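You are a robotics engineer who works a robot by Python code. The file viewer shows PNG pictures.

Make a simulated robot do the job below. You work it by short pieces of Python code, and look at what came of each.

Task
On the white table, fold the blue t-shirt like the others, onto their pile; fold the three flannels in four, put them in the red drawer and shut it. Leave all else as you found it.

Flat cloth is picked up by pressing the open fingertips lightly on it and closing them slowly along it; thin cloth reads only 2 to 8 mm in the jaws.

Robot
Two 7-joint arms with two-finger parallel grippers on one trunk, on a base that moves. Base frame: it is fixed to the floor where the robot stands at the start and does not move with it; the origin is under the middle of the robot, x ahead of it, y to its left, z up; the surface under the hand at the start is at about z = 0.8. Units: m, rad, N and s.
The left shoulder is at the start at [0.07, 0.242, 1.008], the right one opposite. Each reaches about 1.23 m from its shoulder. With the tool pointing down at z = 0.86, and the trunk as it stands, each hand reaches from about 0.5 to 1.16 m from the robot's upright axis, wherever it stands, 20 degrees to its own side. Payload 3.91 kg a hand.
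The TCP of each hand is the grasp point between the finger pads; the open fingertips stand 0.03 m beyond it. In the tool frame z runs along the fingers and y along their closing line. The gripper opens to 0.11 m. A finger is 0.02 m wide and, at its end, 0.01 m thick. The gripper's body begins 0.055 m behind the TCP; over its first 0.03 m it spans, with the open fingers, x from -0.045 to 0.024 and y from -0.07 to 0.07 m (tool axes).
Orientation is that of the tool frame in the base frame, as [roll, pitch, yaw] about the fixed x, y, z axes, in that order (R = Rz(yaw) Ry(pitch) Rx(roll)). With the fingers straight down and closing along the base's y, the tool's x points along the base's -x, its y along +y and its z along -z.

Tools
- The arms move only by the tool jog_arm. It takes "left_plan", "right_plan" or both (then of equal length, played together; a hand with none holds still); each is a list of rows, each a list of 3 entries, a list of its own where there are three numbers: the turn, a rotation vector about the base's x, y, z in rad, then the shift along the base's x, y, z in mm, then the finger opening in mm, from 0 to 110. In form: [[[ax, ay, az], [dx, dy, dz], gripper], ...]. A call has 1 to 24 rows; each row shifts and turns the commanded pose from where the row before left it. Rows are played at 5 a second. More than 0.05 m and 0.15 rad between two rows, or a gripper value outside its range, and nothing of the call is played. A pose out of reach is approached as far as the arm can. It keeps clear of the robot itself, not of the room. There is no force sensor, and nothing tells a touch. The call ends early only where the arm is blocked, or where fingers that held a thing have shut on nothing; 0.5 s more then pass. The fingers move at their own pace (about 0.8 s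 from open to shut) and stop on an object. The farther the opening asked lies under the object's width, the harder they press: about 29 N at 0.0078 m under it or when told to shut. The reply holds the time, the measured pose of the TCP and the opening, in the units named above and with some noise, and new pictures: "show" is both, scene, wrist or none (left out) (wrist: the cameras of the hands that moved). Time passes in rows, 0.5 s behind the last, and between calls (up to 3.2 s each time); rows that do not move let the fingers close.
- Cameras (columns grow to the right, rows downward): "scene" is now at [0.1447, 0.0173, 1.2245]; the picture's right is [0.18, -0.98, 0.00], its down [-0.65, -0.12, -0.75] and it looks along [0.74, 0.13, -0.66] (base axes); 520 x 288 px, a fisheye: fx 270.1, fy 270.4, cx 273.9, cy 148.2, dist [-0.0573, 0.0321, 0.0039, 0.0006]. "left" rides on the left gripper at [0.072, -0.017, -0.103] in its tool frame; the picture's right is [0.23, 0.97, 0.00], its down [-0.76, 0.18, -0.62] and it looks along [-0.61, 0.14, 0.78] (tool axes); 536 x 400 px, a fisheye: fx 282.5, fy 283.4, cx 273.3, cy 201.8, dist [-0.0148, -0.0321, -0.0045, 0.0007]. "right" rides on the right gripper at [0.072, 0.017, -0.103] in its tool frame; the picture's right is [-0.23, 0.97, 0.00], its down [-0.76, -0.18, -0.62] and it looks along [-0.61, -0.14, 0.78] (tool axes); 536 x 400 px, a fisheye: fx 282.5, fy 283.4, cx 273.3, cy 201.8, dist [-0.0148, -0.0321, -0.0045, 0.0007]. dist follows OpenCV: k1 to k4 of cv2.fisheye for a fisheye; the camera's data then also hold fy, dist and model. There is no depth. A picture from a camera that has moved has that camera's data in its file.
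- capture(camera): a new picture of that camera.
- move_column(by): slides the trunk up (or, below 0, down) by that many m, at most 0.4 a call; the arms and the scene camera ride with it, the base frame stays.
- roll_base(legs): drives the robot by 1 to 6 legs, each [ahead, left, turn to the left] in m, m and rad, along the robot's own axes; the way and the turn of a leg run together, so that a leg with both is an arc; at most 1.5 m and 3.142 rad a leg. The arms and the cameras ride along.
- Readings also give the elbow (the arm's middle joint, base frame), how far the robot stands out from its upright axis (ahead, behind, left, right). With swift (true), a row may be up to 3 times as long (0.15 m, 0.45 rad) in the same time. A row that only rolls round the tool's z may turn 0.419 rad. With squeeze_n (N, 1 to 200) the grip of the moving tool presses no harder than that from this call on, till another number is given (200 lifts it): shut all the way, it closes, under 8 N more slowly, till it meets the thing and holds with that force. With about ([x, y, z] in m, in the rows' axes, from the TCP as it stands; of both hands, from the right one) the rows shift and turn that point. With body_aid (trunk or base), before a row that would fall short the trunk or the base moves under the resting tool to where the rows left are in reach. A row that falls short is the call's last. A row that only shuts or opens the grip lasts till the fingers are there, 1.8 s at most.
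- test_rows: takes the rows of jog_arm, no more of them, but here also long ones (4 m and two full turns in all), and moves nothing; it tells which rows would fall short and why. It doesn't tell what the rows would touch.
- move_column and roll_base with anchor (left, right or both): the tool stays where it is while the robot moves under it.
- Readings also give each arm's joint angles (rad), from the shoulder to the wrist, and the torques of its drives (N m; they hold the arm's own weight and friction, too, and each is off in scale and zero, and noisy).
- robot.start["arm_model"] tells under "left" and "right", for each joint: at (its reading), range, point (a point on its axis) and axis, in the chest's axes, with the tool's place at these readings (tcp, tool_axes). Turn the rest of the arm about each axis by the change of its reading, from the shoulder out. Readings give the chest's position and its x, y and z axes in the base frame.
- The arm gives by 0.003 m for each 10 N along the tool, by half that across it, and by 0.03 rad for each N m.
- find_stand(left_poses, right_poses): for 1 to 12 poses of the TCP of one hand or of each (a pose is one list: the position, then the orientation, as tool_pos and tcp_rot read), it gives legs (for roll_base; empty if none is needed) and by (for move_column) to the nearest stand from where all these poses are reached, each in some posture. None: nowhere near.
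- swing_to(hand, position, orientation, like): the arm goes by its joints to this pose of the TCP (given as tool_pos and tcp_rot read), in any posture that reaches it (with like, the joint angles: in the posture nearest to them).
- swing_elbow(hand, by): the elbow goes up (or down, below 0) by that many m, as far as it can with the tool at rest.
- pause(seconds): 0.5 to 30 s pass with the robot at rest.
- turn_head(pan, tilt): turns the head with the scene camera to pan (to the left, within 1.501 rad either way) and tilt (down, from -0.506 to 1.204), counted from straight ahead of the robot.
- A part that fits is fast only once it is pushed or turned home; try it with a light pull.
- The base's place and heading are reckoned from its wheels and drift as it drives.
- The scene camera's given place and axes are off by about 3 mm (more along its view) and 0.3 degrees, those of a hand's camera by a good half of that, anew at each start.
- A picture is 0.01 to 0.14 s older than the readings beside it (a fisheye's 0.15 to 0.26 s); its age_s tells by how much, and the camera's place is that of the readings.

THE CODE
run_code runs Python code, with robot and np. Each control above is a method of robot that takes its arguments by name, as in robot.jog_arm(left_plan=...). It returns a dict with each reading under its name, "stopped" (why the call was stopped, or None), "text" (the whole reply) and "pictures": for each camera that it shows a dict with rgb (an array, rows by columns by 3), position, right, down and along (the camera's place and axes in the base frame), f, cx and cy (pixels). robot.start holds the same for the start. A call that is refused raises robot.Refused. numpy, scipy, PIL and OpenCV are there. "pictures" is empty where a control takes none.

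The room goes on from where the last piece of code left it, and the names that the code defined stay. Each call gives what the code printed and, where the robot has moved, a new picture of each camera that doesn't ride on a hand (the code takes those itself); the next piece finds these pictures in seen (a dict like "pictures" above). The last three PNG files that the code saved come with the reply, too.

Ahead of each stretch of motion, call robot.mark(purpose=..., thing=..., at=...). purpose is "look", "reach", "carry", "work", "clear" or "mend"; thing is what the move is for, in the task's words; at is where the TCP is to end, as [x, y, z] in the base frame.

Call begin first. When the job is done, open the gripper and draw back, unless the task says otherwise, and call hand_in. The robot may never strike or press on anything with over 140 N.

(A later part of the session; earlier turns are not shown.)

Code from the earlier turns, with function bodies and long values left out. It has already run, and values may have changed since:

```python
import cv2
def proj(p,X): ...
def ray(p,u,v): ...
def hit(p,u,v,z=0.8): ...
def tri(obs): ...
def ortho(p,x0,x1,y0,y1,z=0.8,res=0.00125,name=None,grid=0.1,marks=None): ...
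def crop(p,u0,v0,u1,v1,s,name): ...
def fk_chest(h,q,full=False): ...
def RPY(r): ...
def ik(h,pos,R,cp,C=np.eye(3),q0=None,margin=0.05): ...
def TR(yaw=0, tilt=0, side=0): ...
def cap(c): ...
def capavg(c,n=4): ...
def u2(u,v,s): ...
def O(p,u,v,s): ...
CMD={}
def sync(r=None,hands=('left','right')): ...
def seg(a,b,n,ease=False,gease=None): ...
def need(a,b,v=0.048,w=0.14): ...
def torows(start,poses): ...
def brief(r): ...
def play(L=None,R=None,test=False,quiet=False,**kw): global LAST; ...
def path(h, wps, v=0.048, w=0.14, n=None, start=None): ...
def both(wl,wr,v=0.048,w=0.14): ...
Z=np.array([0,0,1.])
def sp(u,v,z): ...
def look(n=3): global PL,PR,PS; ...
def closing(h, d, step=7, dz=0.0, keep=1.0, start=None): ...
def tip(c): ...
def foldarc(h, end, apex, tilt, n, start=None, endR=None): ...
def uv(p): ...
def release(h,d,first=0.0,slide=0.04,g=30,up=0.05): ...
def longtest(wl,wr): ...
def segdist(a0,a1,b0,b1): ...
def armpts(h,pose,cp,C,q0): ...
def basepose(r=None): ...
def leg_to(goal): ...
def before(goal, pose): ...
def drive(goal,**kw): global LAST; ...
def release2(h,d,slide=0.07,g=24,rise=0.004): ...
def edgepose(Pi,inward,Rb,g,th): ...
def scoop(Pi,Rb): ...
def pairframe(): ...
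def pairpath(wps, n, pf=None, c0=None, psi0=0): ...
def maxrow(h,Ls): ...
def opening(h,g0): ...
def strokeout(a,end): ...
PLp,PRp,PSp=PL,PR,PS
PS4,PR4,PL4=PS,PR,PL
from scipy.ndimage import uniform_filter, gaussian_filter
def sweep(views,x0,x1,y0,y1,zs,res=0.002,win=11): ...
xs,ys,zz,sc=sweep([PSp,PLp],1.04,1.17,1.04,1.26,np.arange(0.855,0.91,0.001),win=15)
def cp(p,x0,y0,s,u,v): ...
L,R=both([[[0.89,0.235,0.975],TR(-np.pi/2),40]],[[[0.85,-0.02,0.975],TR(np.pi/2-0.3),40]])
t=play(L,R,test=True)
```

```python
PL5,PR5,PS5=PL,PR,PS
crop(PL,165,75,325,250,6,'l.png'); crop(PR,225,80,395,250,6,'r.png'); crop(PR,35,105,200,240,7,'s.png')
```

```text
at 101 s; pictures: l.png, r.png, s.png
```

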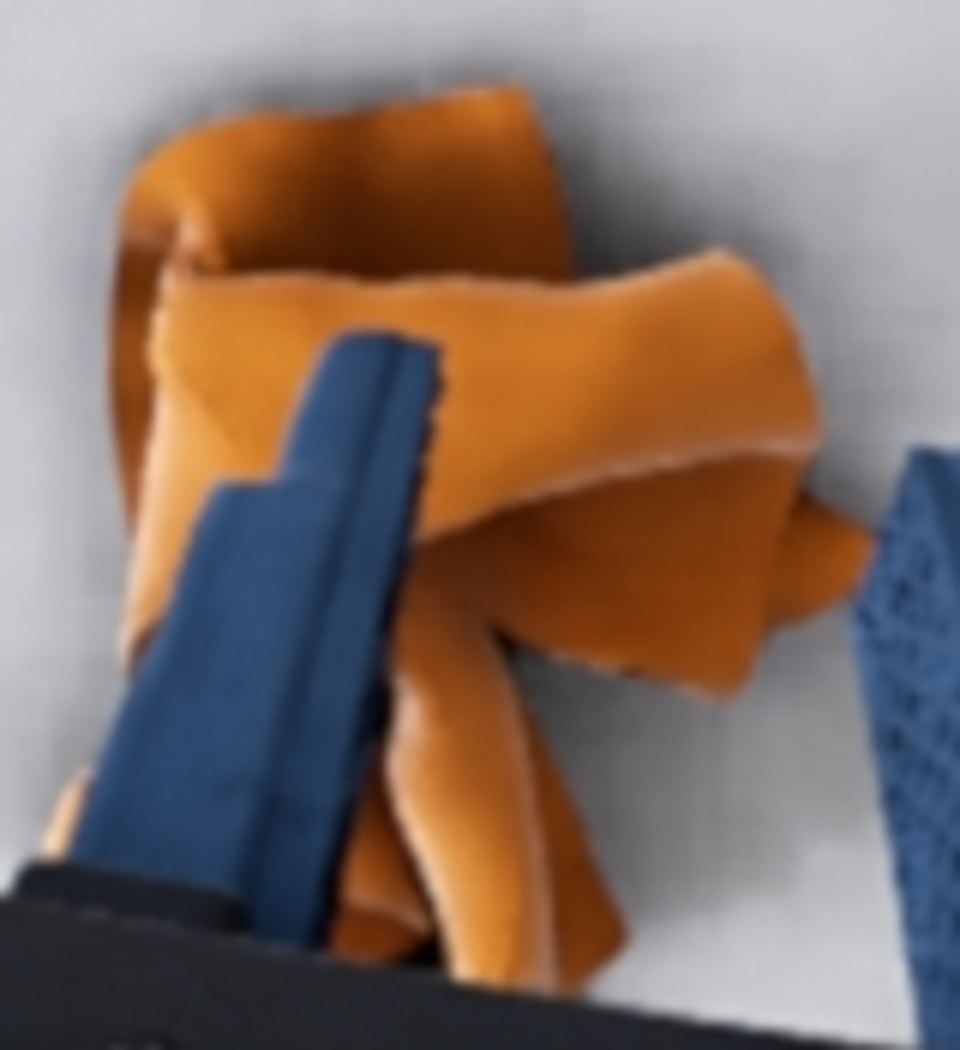

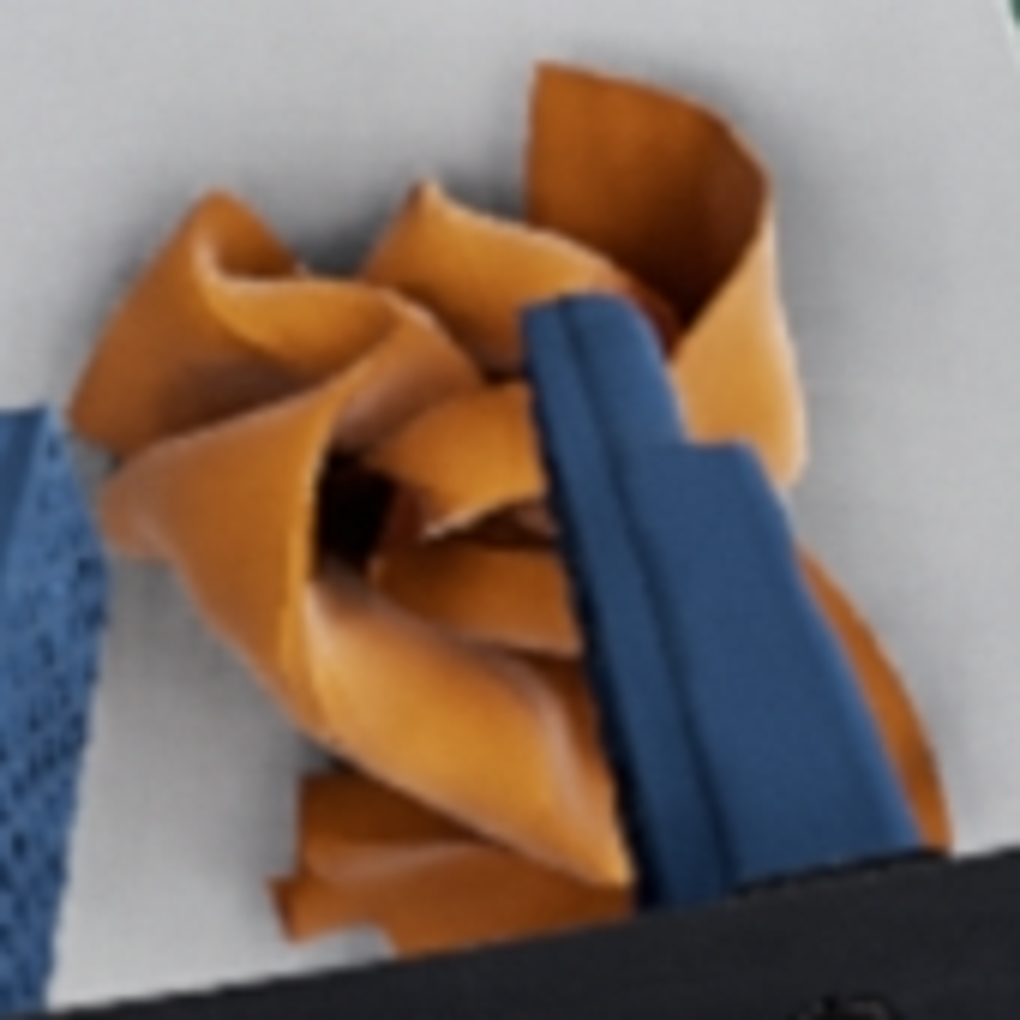

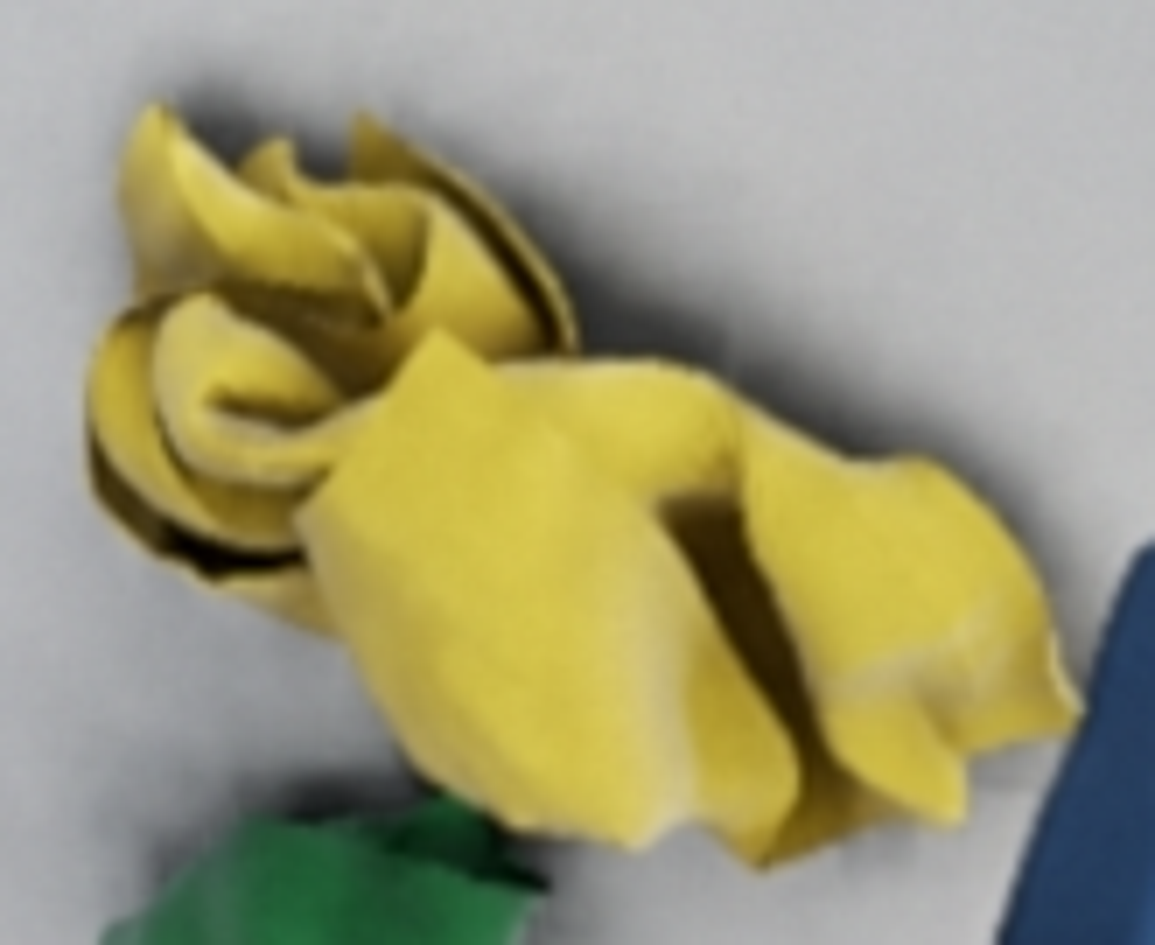

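```python
print('A',tri([cp(PL5,165,75,6,525,87),cp(PR4,240,0,7,982,686)]))
print('B',tri([cp(PR5,225,80,6,538,62),cp(PS4,272,165,14,1178,680)]))
print('B curl',tri([cp(PR5,225,80,6,768,185),cp(PS4,272,165,14,1090,770)]))
print('flap',tri([cp(PR5,225,80,6,800,470),cp(PS4,272,165,14,845,690)]))
ortho(PL5,0.77,0.97,0.10,0.27,z=0.806,res=0.00025,grid=0.02,name='l.png')
ortho(PR5,0.75,0.95,-0.04,0.13,z=0.804,res=0.00025,grid=0.02,name='r.png')
```

```text
A (array([0.86941938, 0.22615802, 0.805371  ]), [array([-1. , -0.1]), array([-0.4,  0.4])])
B (array([ 0.8170669 , -0.0011072 ,  0.80862359]), [array([-0.5,  1.1]), array([0.2, 0.3])])
B curl (array([0.79080274, 0.0262801 , 0.8275057 ]), [array([ 0.8, -1.5]), array([-0.3, -0.5])])
flap (array([0.80620847, 0.07644351, 0.83034546]), [array([ 0.6, -1. ]), array([-0.2, -0.4])])
at 101 s; pictures: l.png, r.png
```

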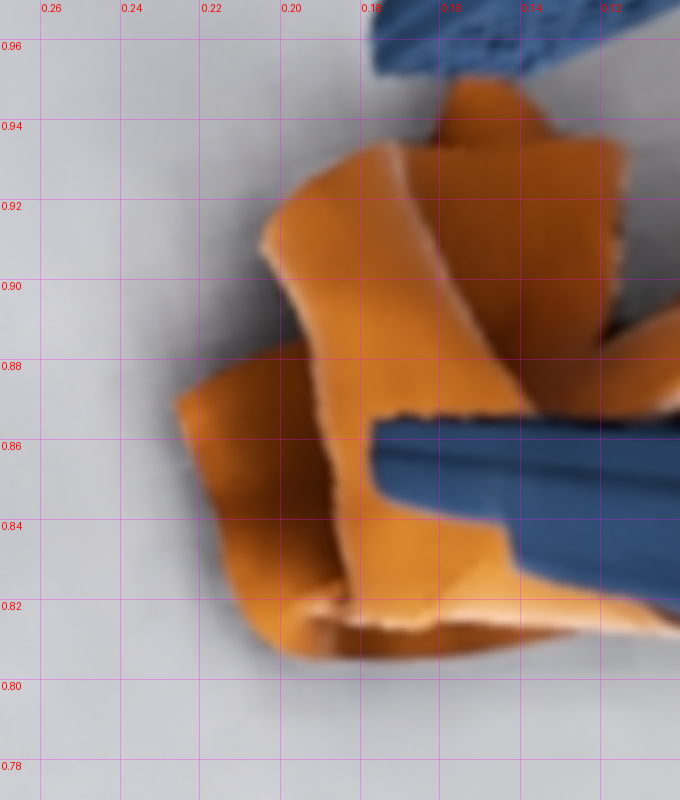

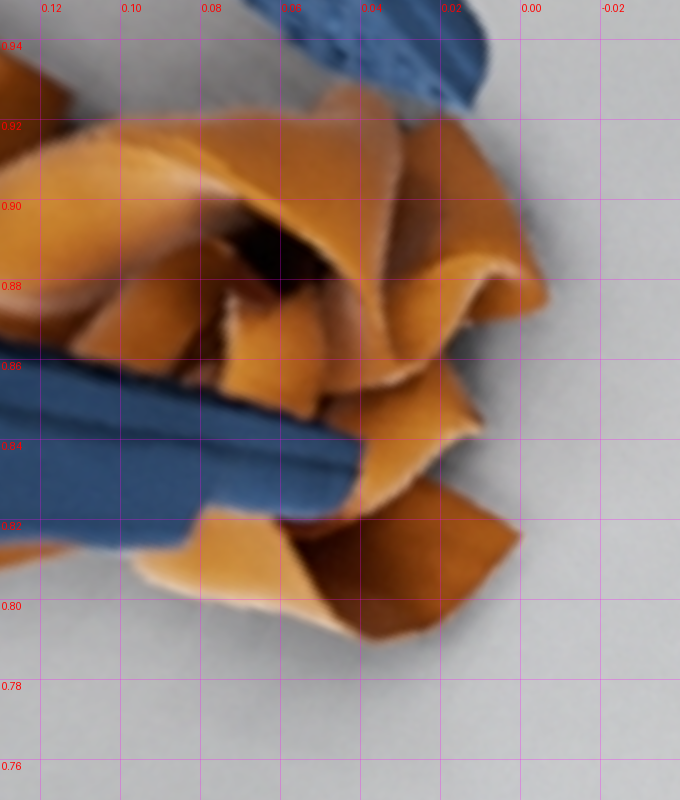

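```python
def yaw_for(d,near):
    # yaw whose closing line lies along d, nearest to `near`
    y=np.arctan2(d[1],d[0])-np.pi/2
    return y+np.pi*np.round((near-y)/np.pi)
def pinchplan(h,inner,d,g,near,z=0.8292,hover=0.03):
    # inner: where the inner pad stands; d: from the outer to the inner finger
    d=np.array([d[0],d[1],0.]); d/=np.linalg.norm(d); R_=TR(yaw_for(d,near))
    p=np.array([inner[0],inner[1],z])-d*g/2000
    return [[p+Z*hover,R_,g],[p,R_,g]],d
def pinch2(a,b,v=0.03,step=5,close=True):
    wl,dl=a; wr,dr=b
    L,R=both(wl,wr,v=v)
    L=L[:-1]+seg(L[-2],L[-1],2);R=R[:-1]+seg(R[-2],R[-1],2)
    if close:
        Lc=closing('left',dl,step=step,start=L[-1]); Rc=closing('right',dr,step=step,start=R[-1])
        L=L+[L[-1]]+Lc;R=R+[R[-1]]+Rc
    return L,R
for h in CMD: CMD[h][0]=CMD[h][0]+np.array([0,-0.002,-0.0004])
a=pinchplan('left',(0.842,0.2095),(-0.93,-0.36),32,-np.pi/2,hover=0.05)
b=pinchplan('right',(0.811,0.028),(-0.1,1),32,0,hover=0.05)
L,R=pinch2(a,b,close=False)
print(len(L),maxrow('left',L),maxrow('right',R))
t=play(L,R,test=True)
if 'every row' in t['text']:
    play(L,R); look(2)
```

```text
13 (np.float64(14.0), np.float64(0.051)) (np.float64(21.6), np.float64(0.13))
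every row is in reach
left [0.8568, 0.2143, 0.8313] err mm [-0.1 -1.   2.1] rad [-0.001  0.001 -0.001] grip 0.0314 q [1.278, 0.565, -1.887, 2.171, 1.08, -1.339, 0.536] tau [33.18, 4.13, 12.49, 6.86, 0.58, 0.03, 0.09] elb [0.898, 0.697, 1.157]
right [0.812, 0.0107, 0.8312] err mm [-0.6 -1.4  2. ] rad [0.006 0.001 0.003] grip 0.0308 q [0.908, 0.969, -1.536, 2.337, 0.939, -1.461, 1.257] tau [28.49, 13.97, 9.85, 8.57, 0.22, -0.13, -0.11] elb [0.672, -0.466, 1.099]
t 104.4 stopped None chest [0.3683, 0.2106, 1.3044]
at 105 s; pictures: scene, l.png, r.png, s.png
```

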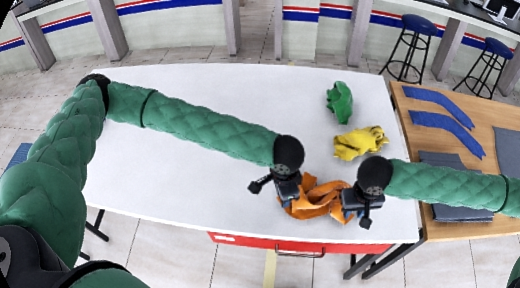

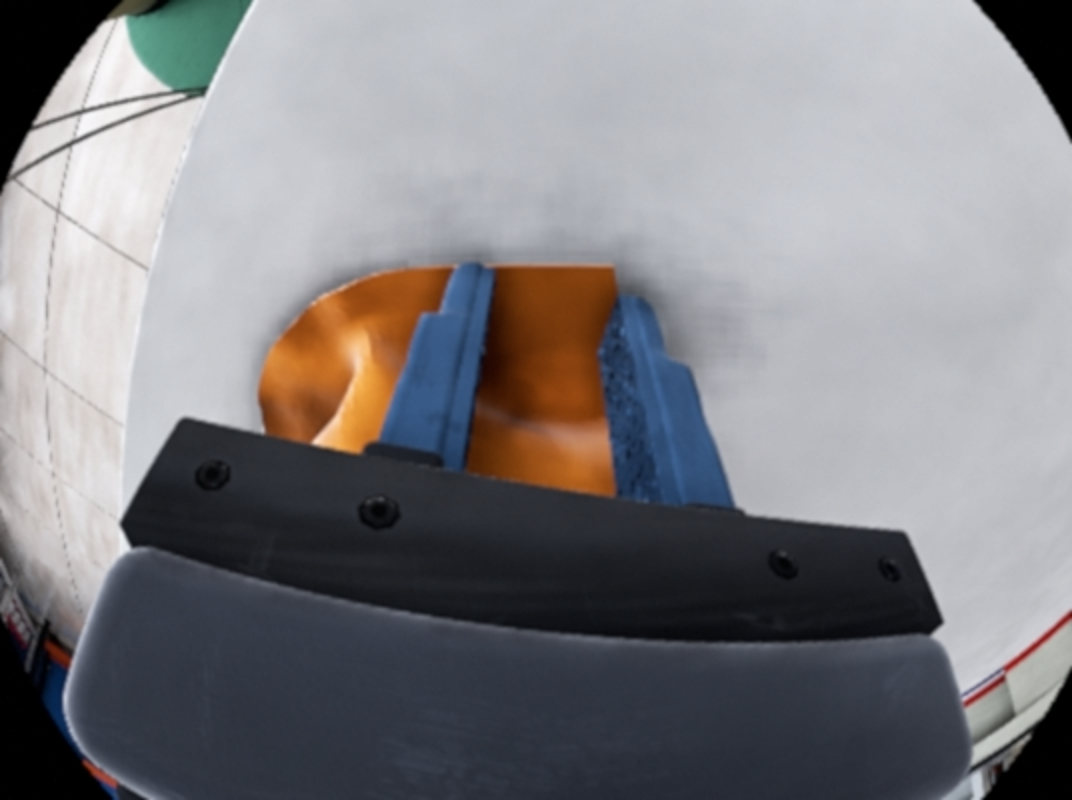

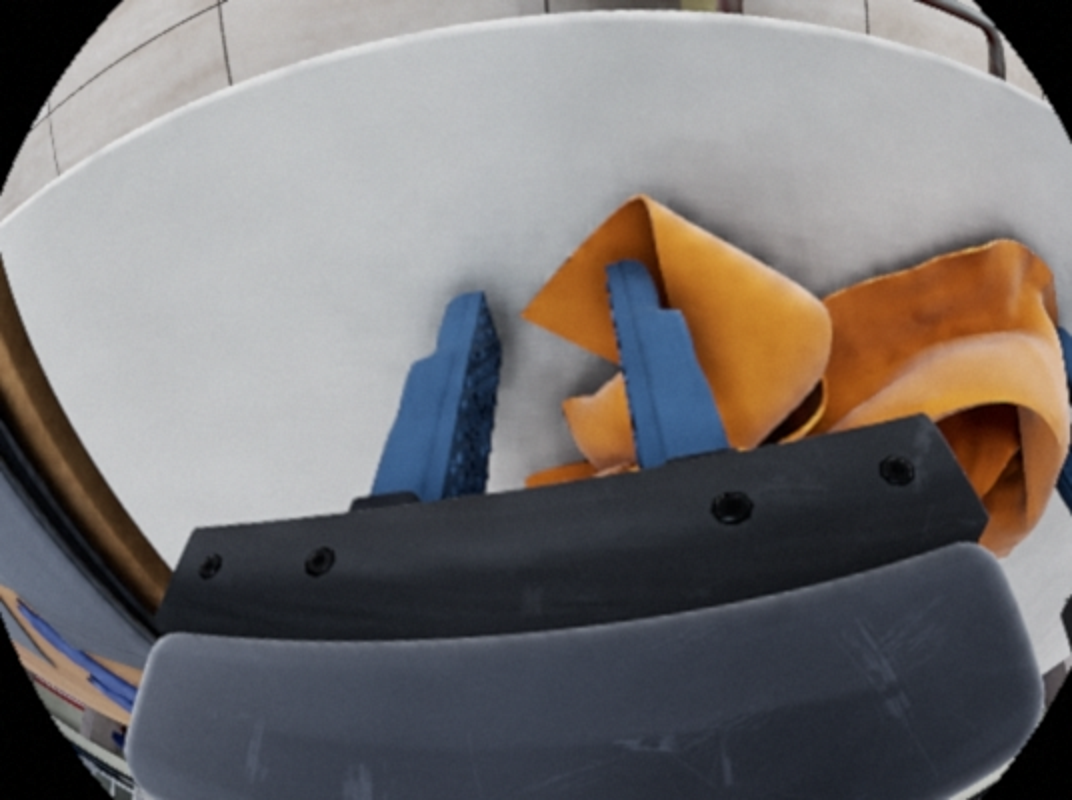

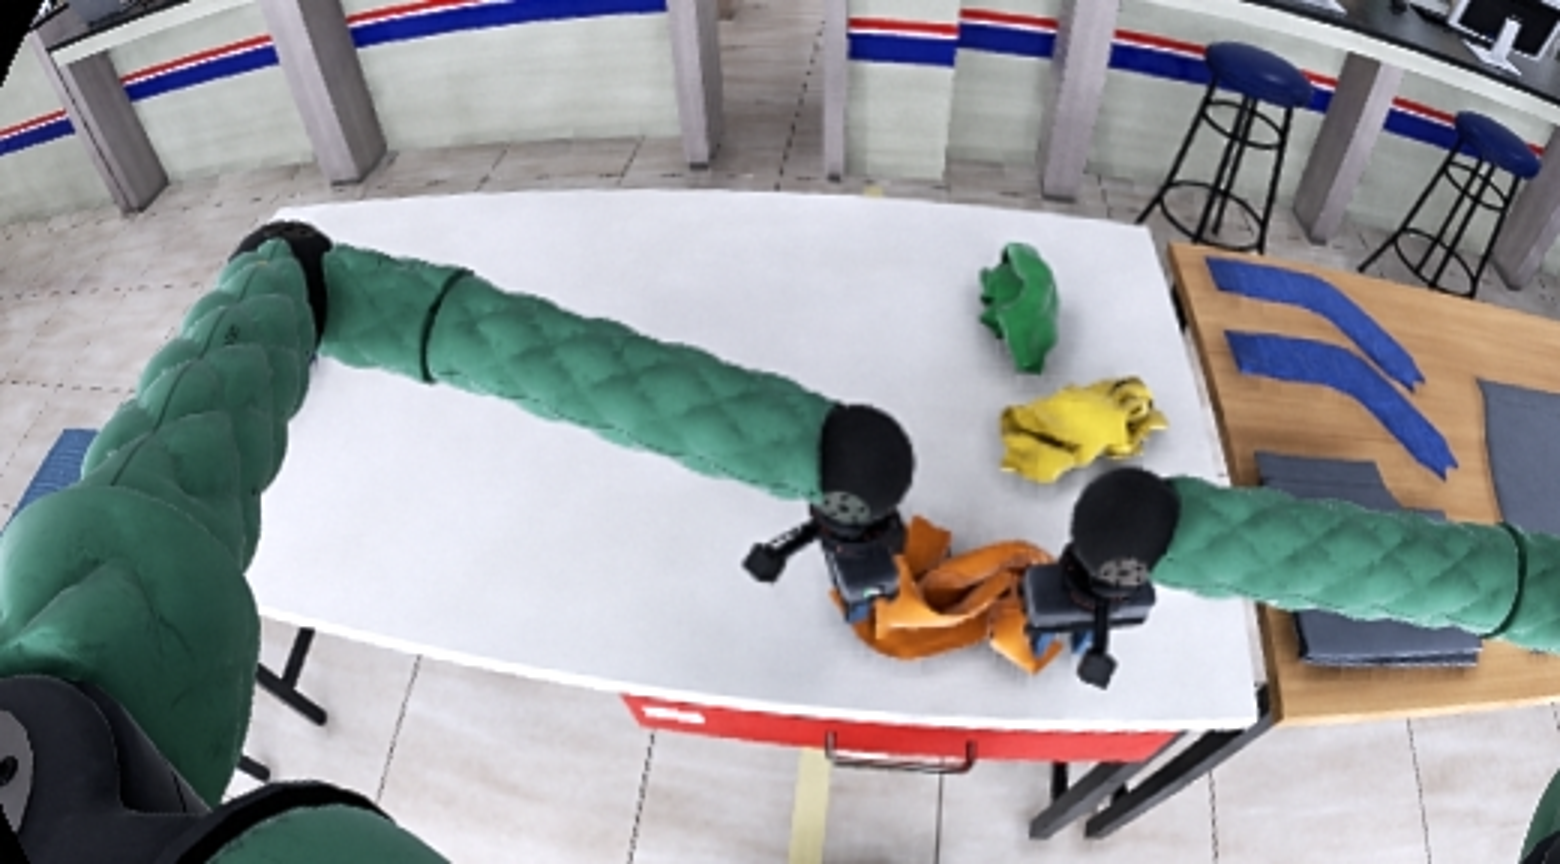

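```python
robot.mark(purpose='work',thing='orange flannel: spread it',at=[1.15,0.55,1.2])
Lc=closing('left',a[1],step=5);Rc=closing('right',b[1],step=5)
play(Lc+seg(Lc[-1],[Lc[-1][0]+[0.01,0.012,0.04],Lc[-1][1],0],3),Rc+seg(Rc[-1],[Rc[-1][0]+[0.01,-0.003,0.04],Rc[-1][1],0],3)); look(2)
```

```text
left [0.8538, 0.2221, 0.8683] err mm [-0.1 -0.1 -0.9] rad [-0.002  0.001 -0.001] grip 0.002 q [1.311, 0.592, -1.855, 2.229, 1.122, -1.374, 0.545] tau [35.81, 3.49, 14.91, 7.3, 0.66, -0.25, 0.12] elb [0.897, 0.709, 1.175]
right [0.8207, 0.0227, 0.8692] err mm [-0.5 -0.3 -0. ] rad [0.005 0.003 0.005] grip 0.0 q [0.958, 0.949, -1.506, 2.365, 1.007, -1.517, 1.281] tau [31.47, 12.19, 13.11, 9.76, 0.05, -0.23, -0.19] elb [0.69, -0.46, 1.109]
t 107.7 stopped None chest [0.3695, 0.2107, 1.3045]
at 108 s; pictures: scene, l.png, r.png, s.png
```

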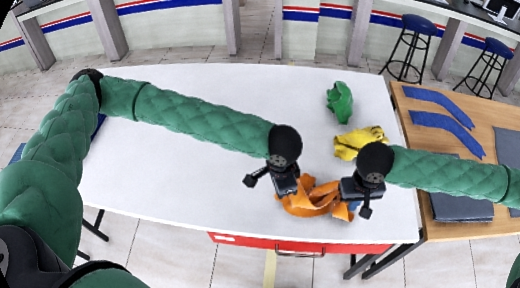

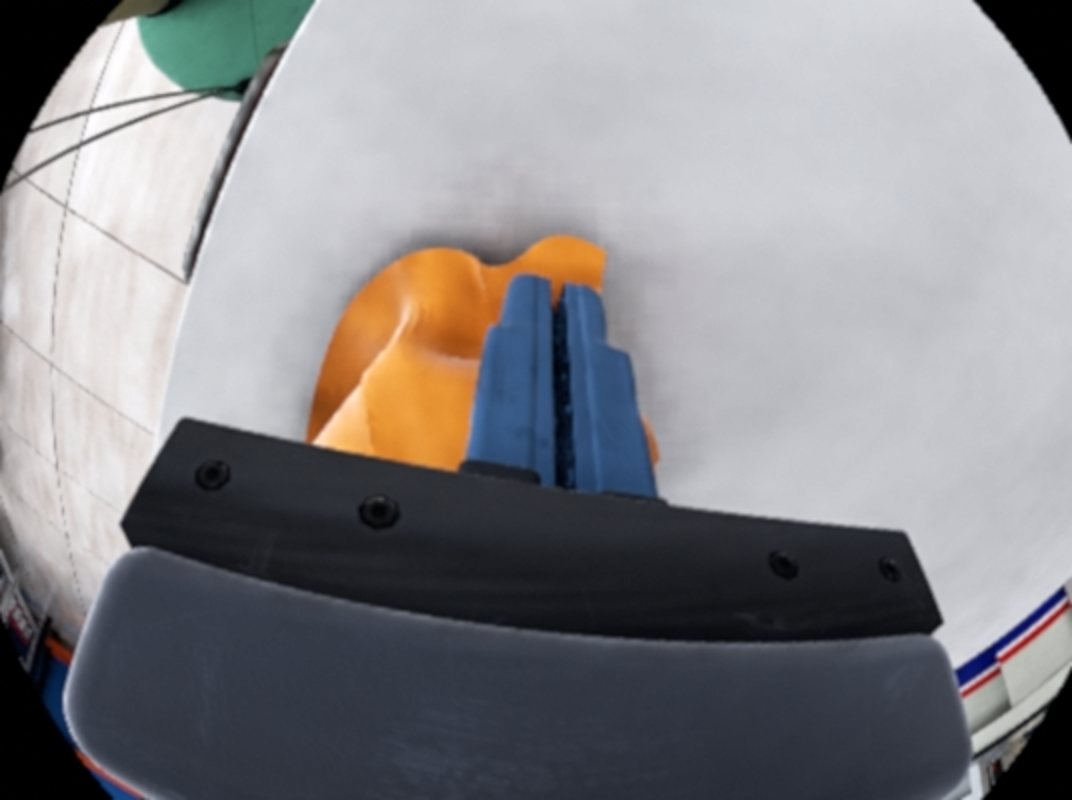

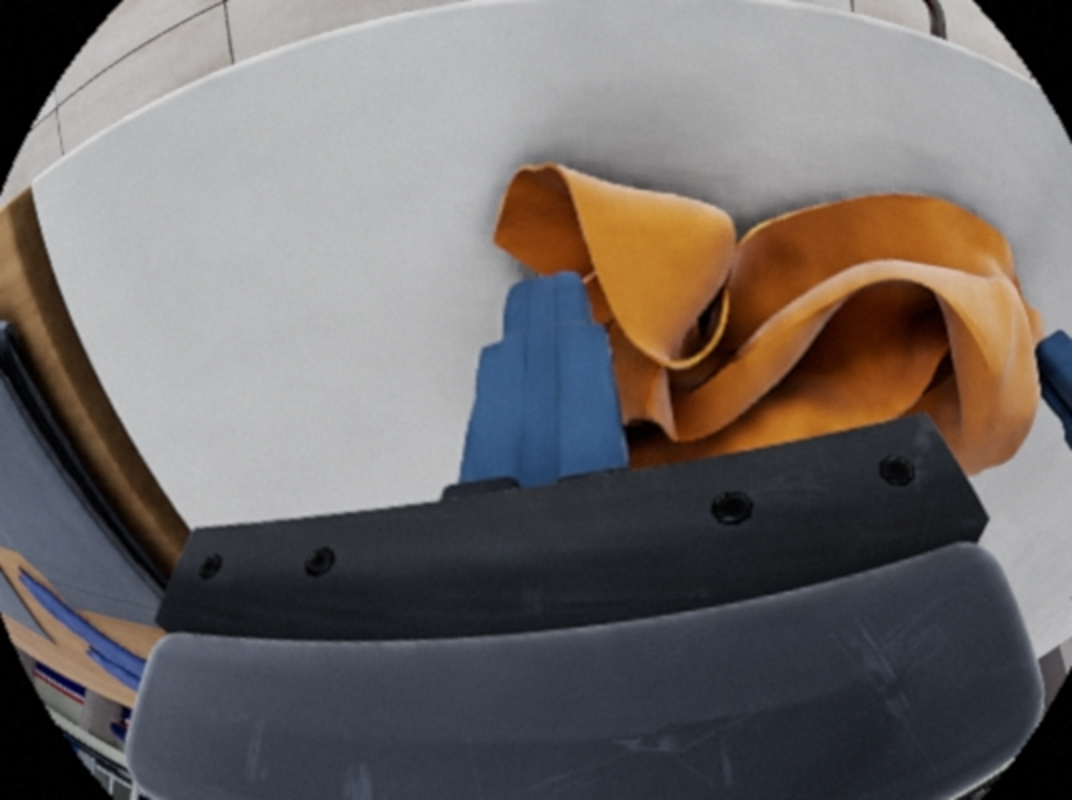

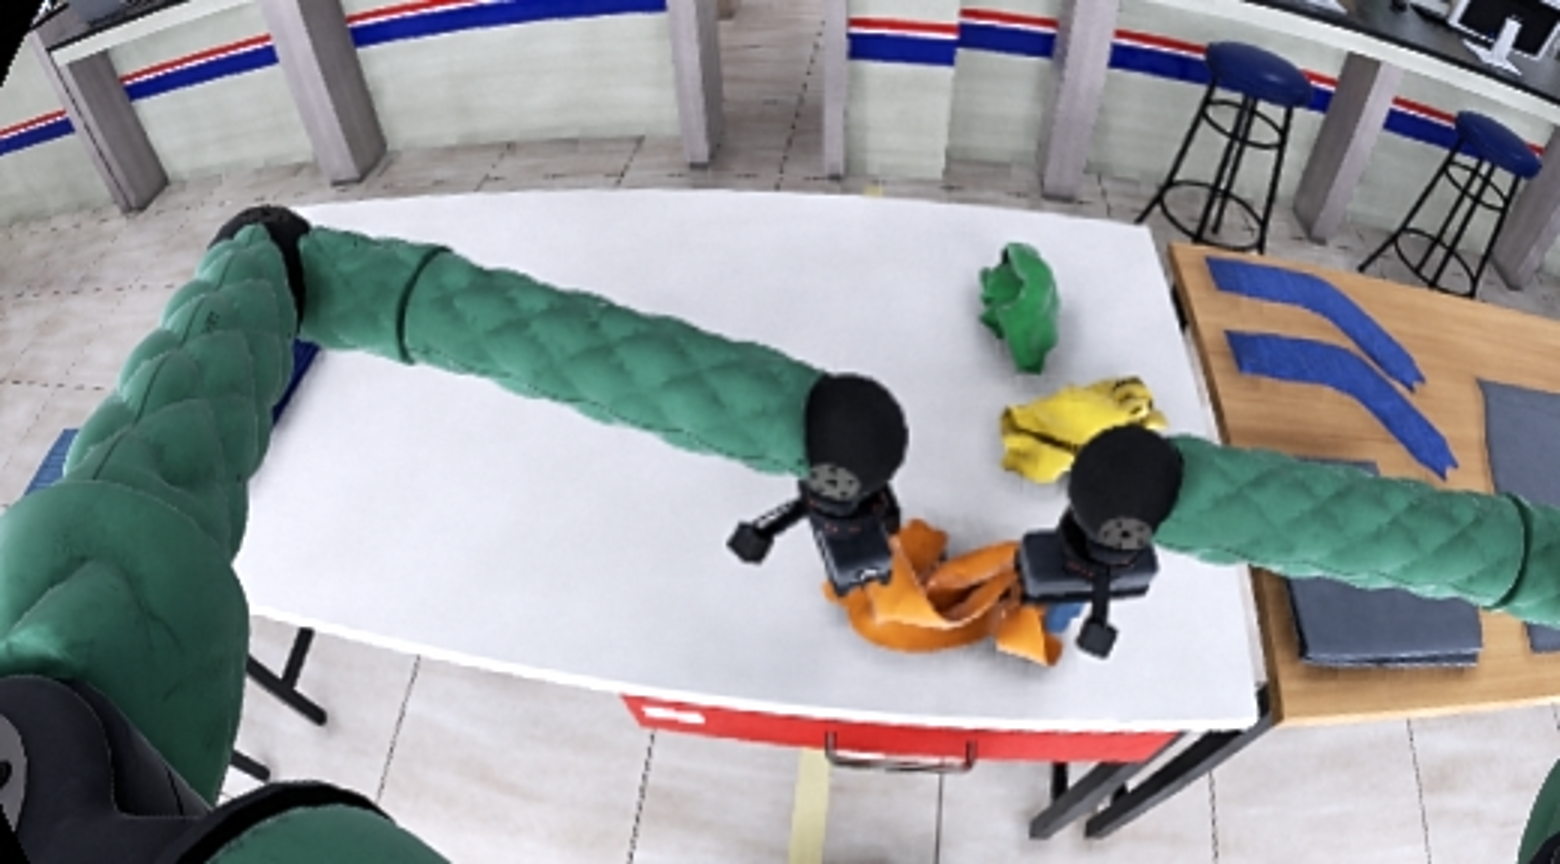

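```python
look(5)
crop(PL,145,105,345,255,6,'l.png'); crop(PR,400,80,536,250,6,'r.png'); crop(PS,262,165,365,228,12,'s.png')
print(proj(PR,tip(CMD['left'])),proj(PS,tip(CMD['left'])))
```

```text
[521.91209941 178.02048265] [279.63626875 194.71788099]
at 108 s; pictures: l.png, r.png, s.png
```

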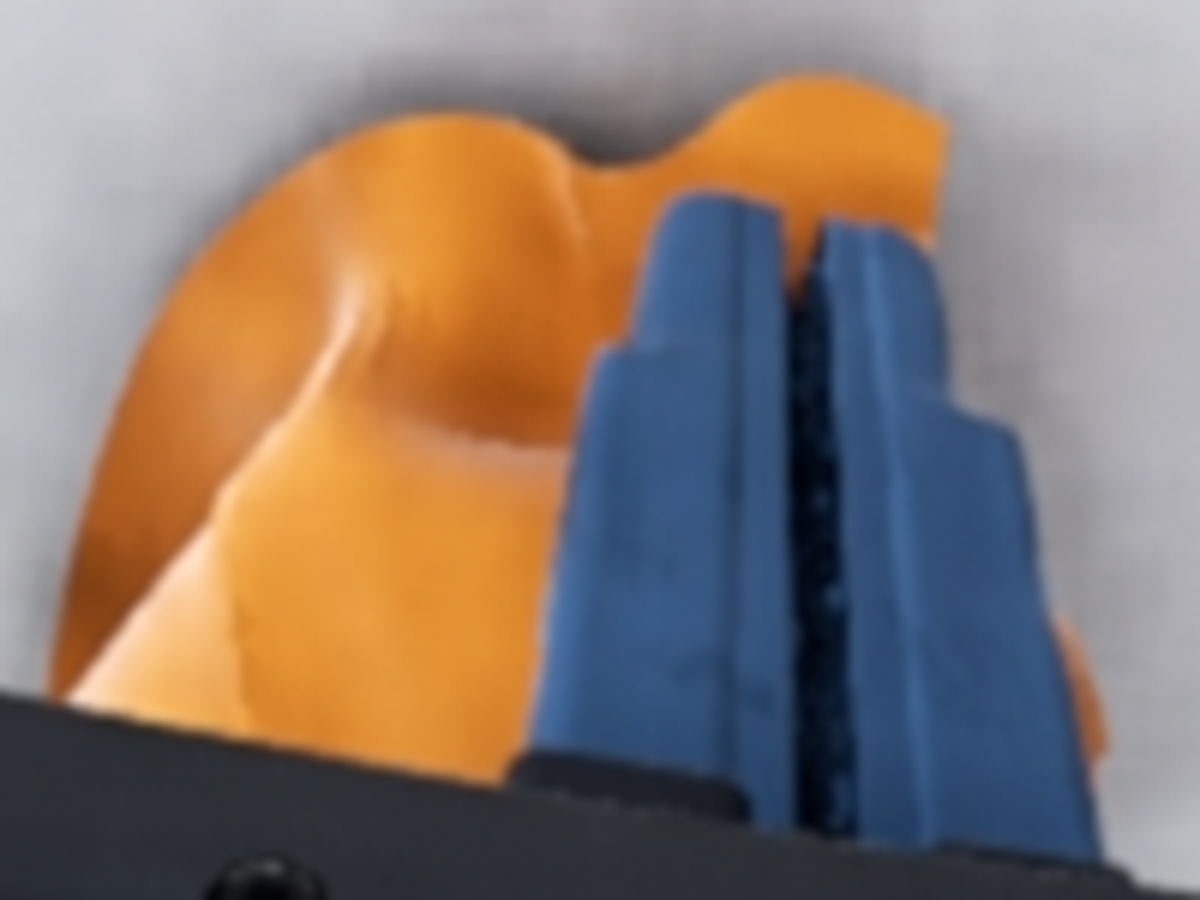

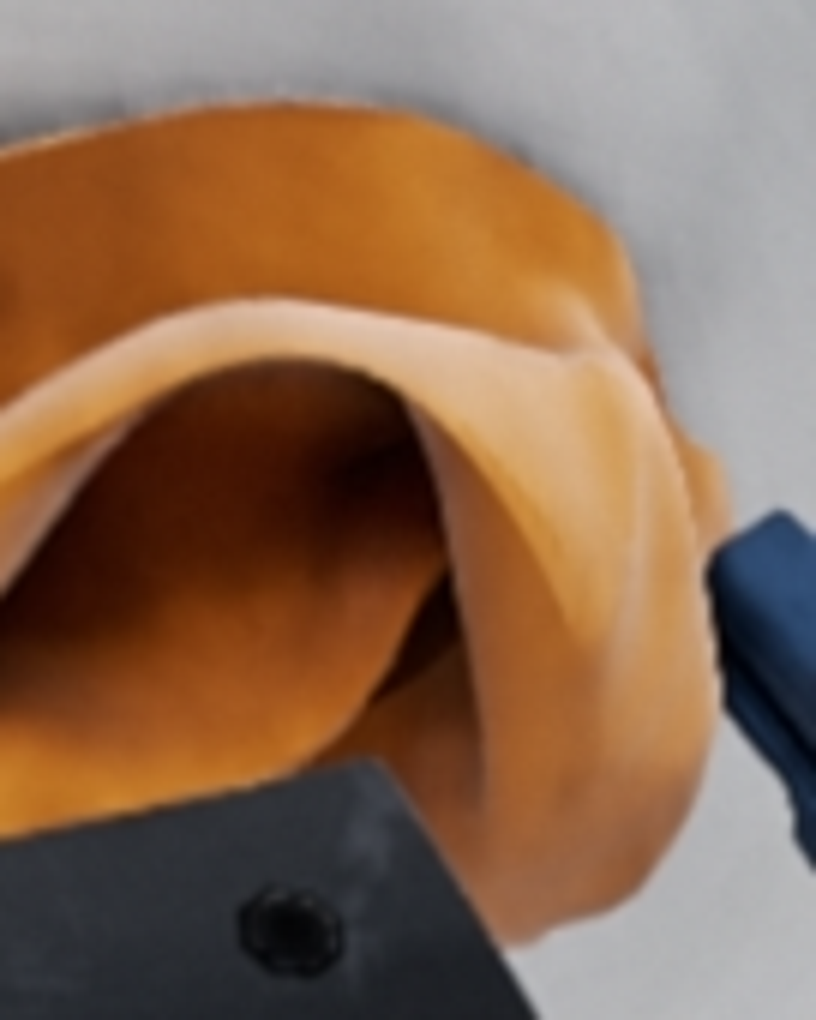

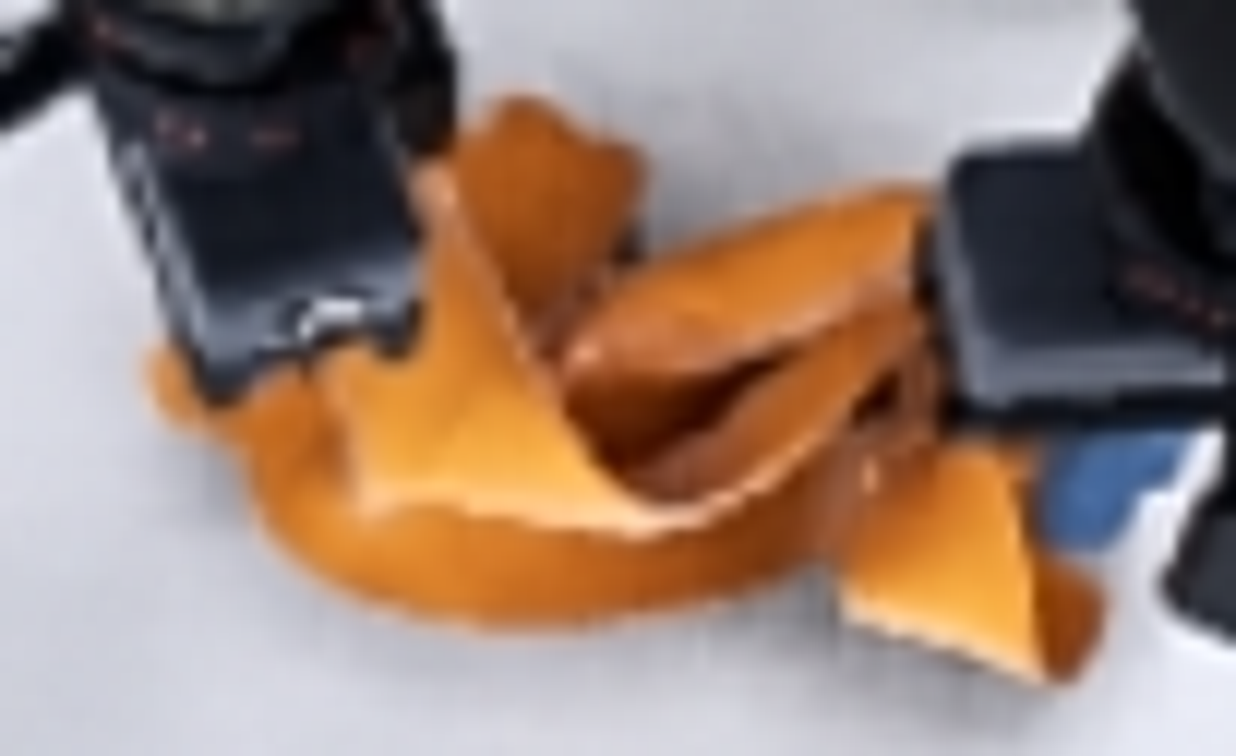

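```python
print('A',tri([cp(PL,145,105,6,948,122),cp(PS,262,165,12,140,360)]))
crop(PR,230,65,390,225,7,'r.png')
print('Btip',hit(PR,*u2(494,240,2),0.802),hit(PR,*u2(494,240,2),0.81))
print('curl',tri([O(PR,556,166,2),cp(PS,262,165,12,1045,685)]))
print('flap',tri([O(PR,730,212,2),cp(PS,262,165,12,840,605)]))
ortho(PR,0.75,0.91,-0.04,0.13,z=0.803,res=0.00022,grid=0.02,name='o.png')
```

```text
A (array([0.86071237, 0.24100334, 0.82474256]), [array([0.2, 0.5]), array([-0.1,  0.1])])
Btip [0.81285422 0.00640379 0.802     ] [0.80980114 0.0075693  0.81      ]
curl (array([0.78172795, 0.028646  , 0.83298601]), [array([-2. , -2.3]), array([-0.3, -0.5])])
flap (array([0.80106948, 0.07517899, 0.82952124]), [array([0.2, 0.9]), array([-0. ,  0.2])])
at 108 s; pictures: r.png, o.png
```

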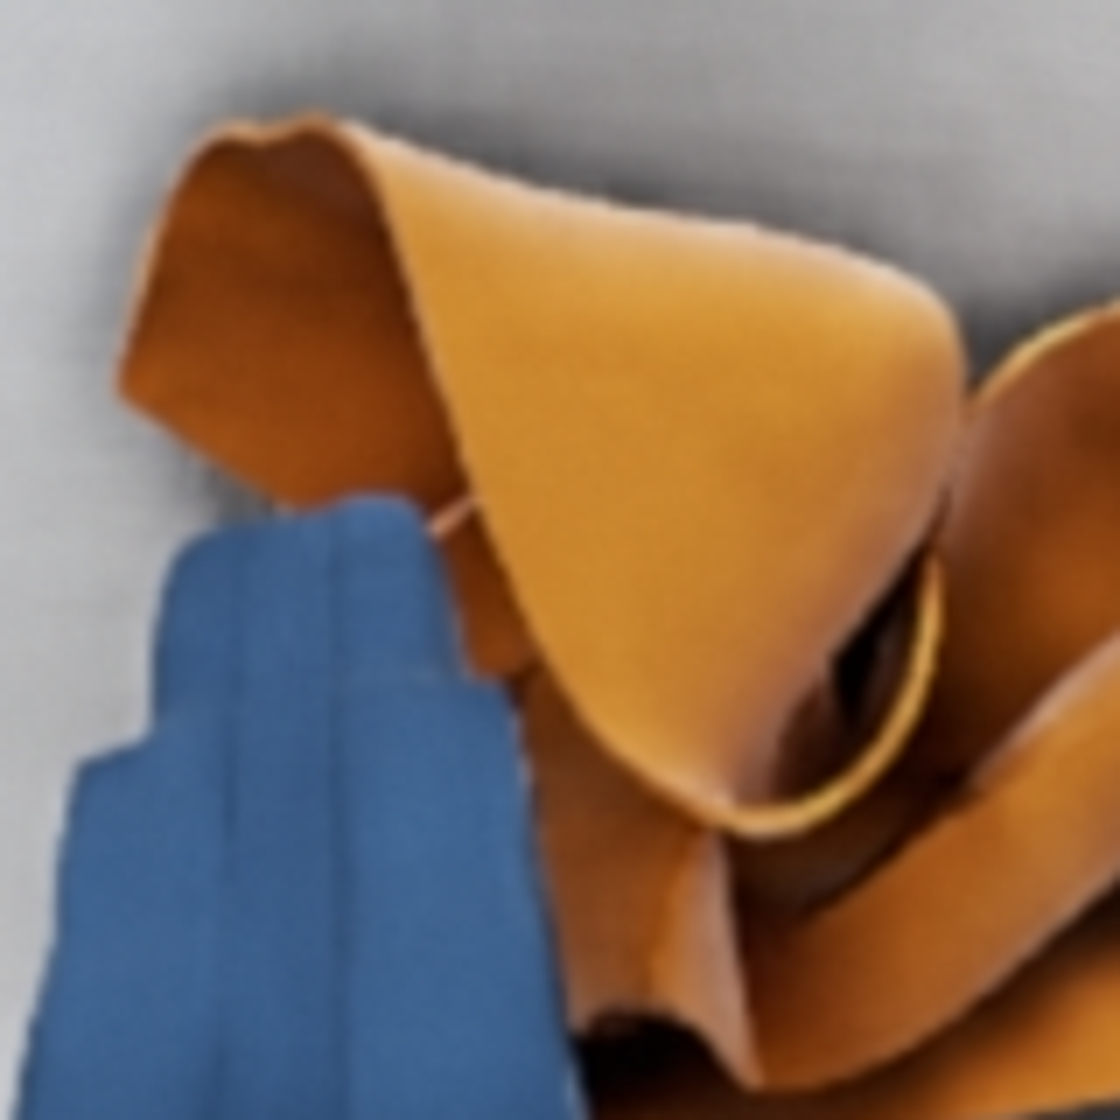

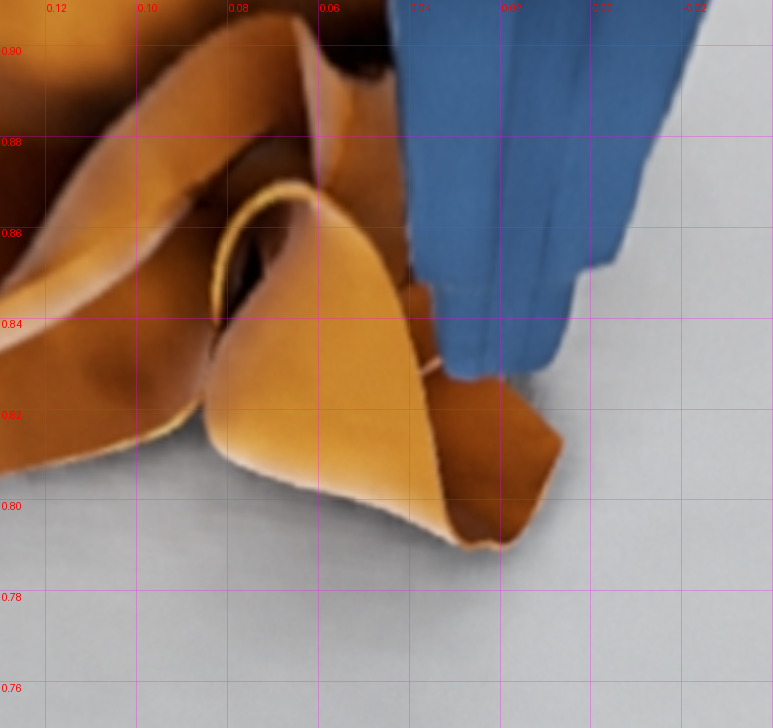

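```python
robot.mark(purpose='mend',thing='orange flannel: missed corner',at=[0.79,0.013,0.83])
b=pinchplan('right',(0.8065,0.016),(1,0.15),34,np.pi/2,hover=0.045)
R=path('right',[[b[0][0][0]+[0.012,0,0.0],TR(1.2),30],b[0][0]],n=10,w=0.2)
R+=seg(R[-1],b[0][1],4)
print(maxrow('right',R)); t=play(None,R,test=True)
if 'every row' in t['text']:
    play(None,R); look(2)
```

```text
(np.float64(11.2), np.float64(0.178))
every row is in reach
Traceback (most recent call last):
  File "code55", line 8, in <module>
    play(None,R); look(2)
    ~~~~^^^^^^^^
  File "code9", line 43, in play
    r=robot.jog_arm(**a,**kw); LAST=r
Refused: row 2 steps farther than a row can; nothing moved
at 108 s; pictures: scene
```

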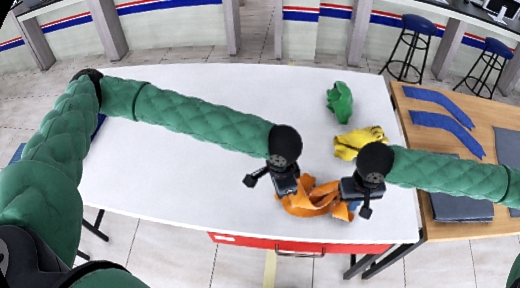

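```python
b=pinchplan('right',(0.8065,0.016),(1,0.15),34,np.pi/2,hover=0.03)
R=path('right',[[np.array([0.805,0.005,0.882]),TR(0.8),25],[b[0][0][0]+Z*0.018,b[0][0][1],34]],n=13)
R+=seg(R[-1],b[0][1],3)
print(maxrow('right',R))
play(None,R); look(2)
```

```text
(np.float64(16.0), np.float64(0.139))
left [0.8535, 0.2223, 0.8681] err mm [-0.4  0.1 -1.1] rad [-0.002 -0.    -0.001] grip 0.002 q [1.312, 0.593, -1.855, 2.229, 1.122, -1.374, 0.545] tau [35.45, 2.9, 15.54, 7.39, 0.68, -0.19, 0.05] elb [0.897, 0.709, 1.174]
right [0.7892, 0.0132, 0.8313] err mm [-0.5 -0.3  2.1] rad [0.004 0.001 0.003] grip 0.0336 q [1.077, 0.967, -1.754, 2.377, 0.934, -1.384, -0.26] tau [29.23, 11.05, 10.02, 8.5, 0.32, -0.05, -0.24] elb [0.699, -0.467, 1.138]
t 111.4 stopped None chest [0.3689, 0.2108, 1.3036]
at 111 s; pictures: scene, l.png, r.png, s.png
```

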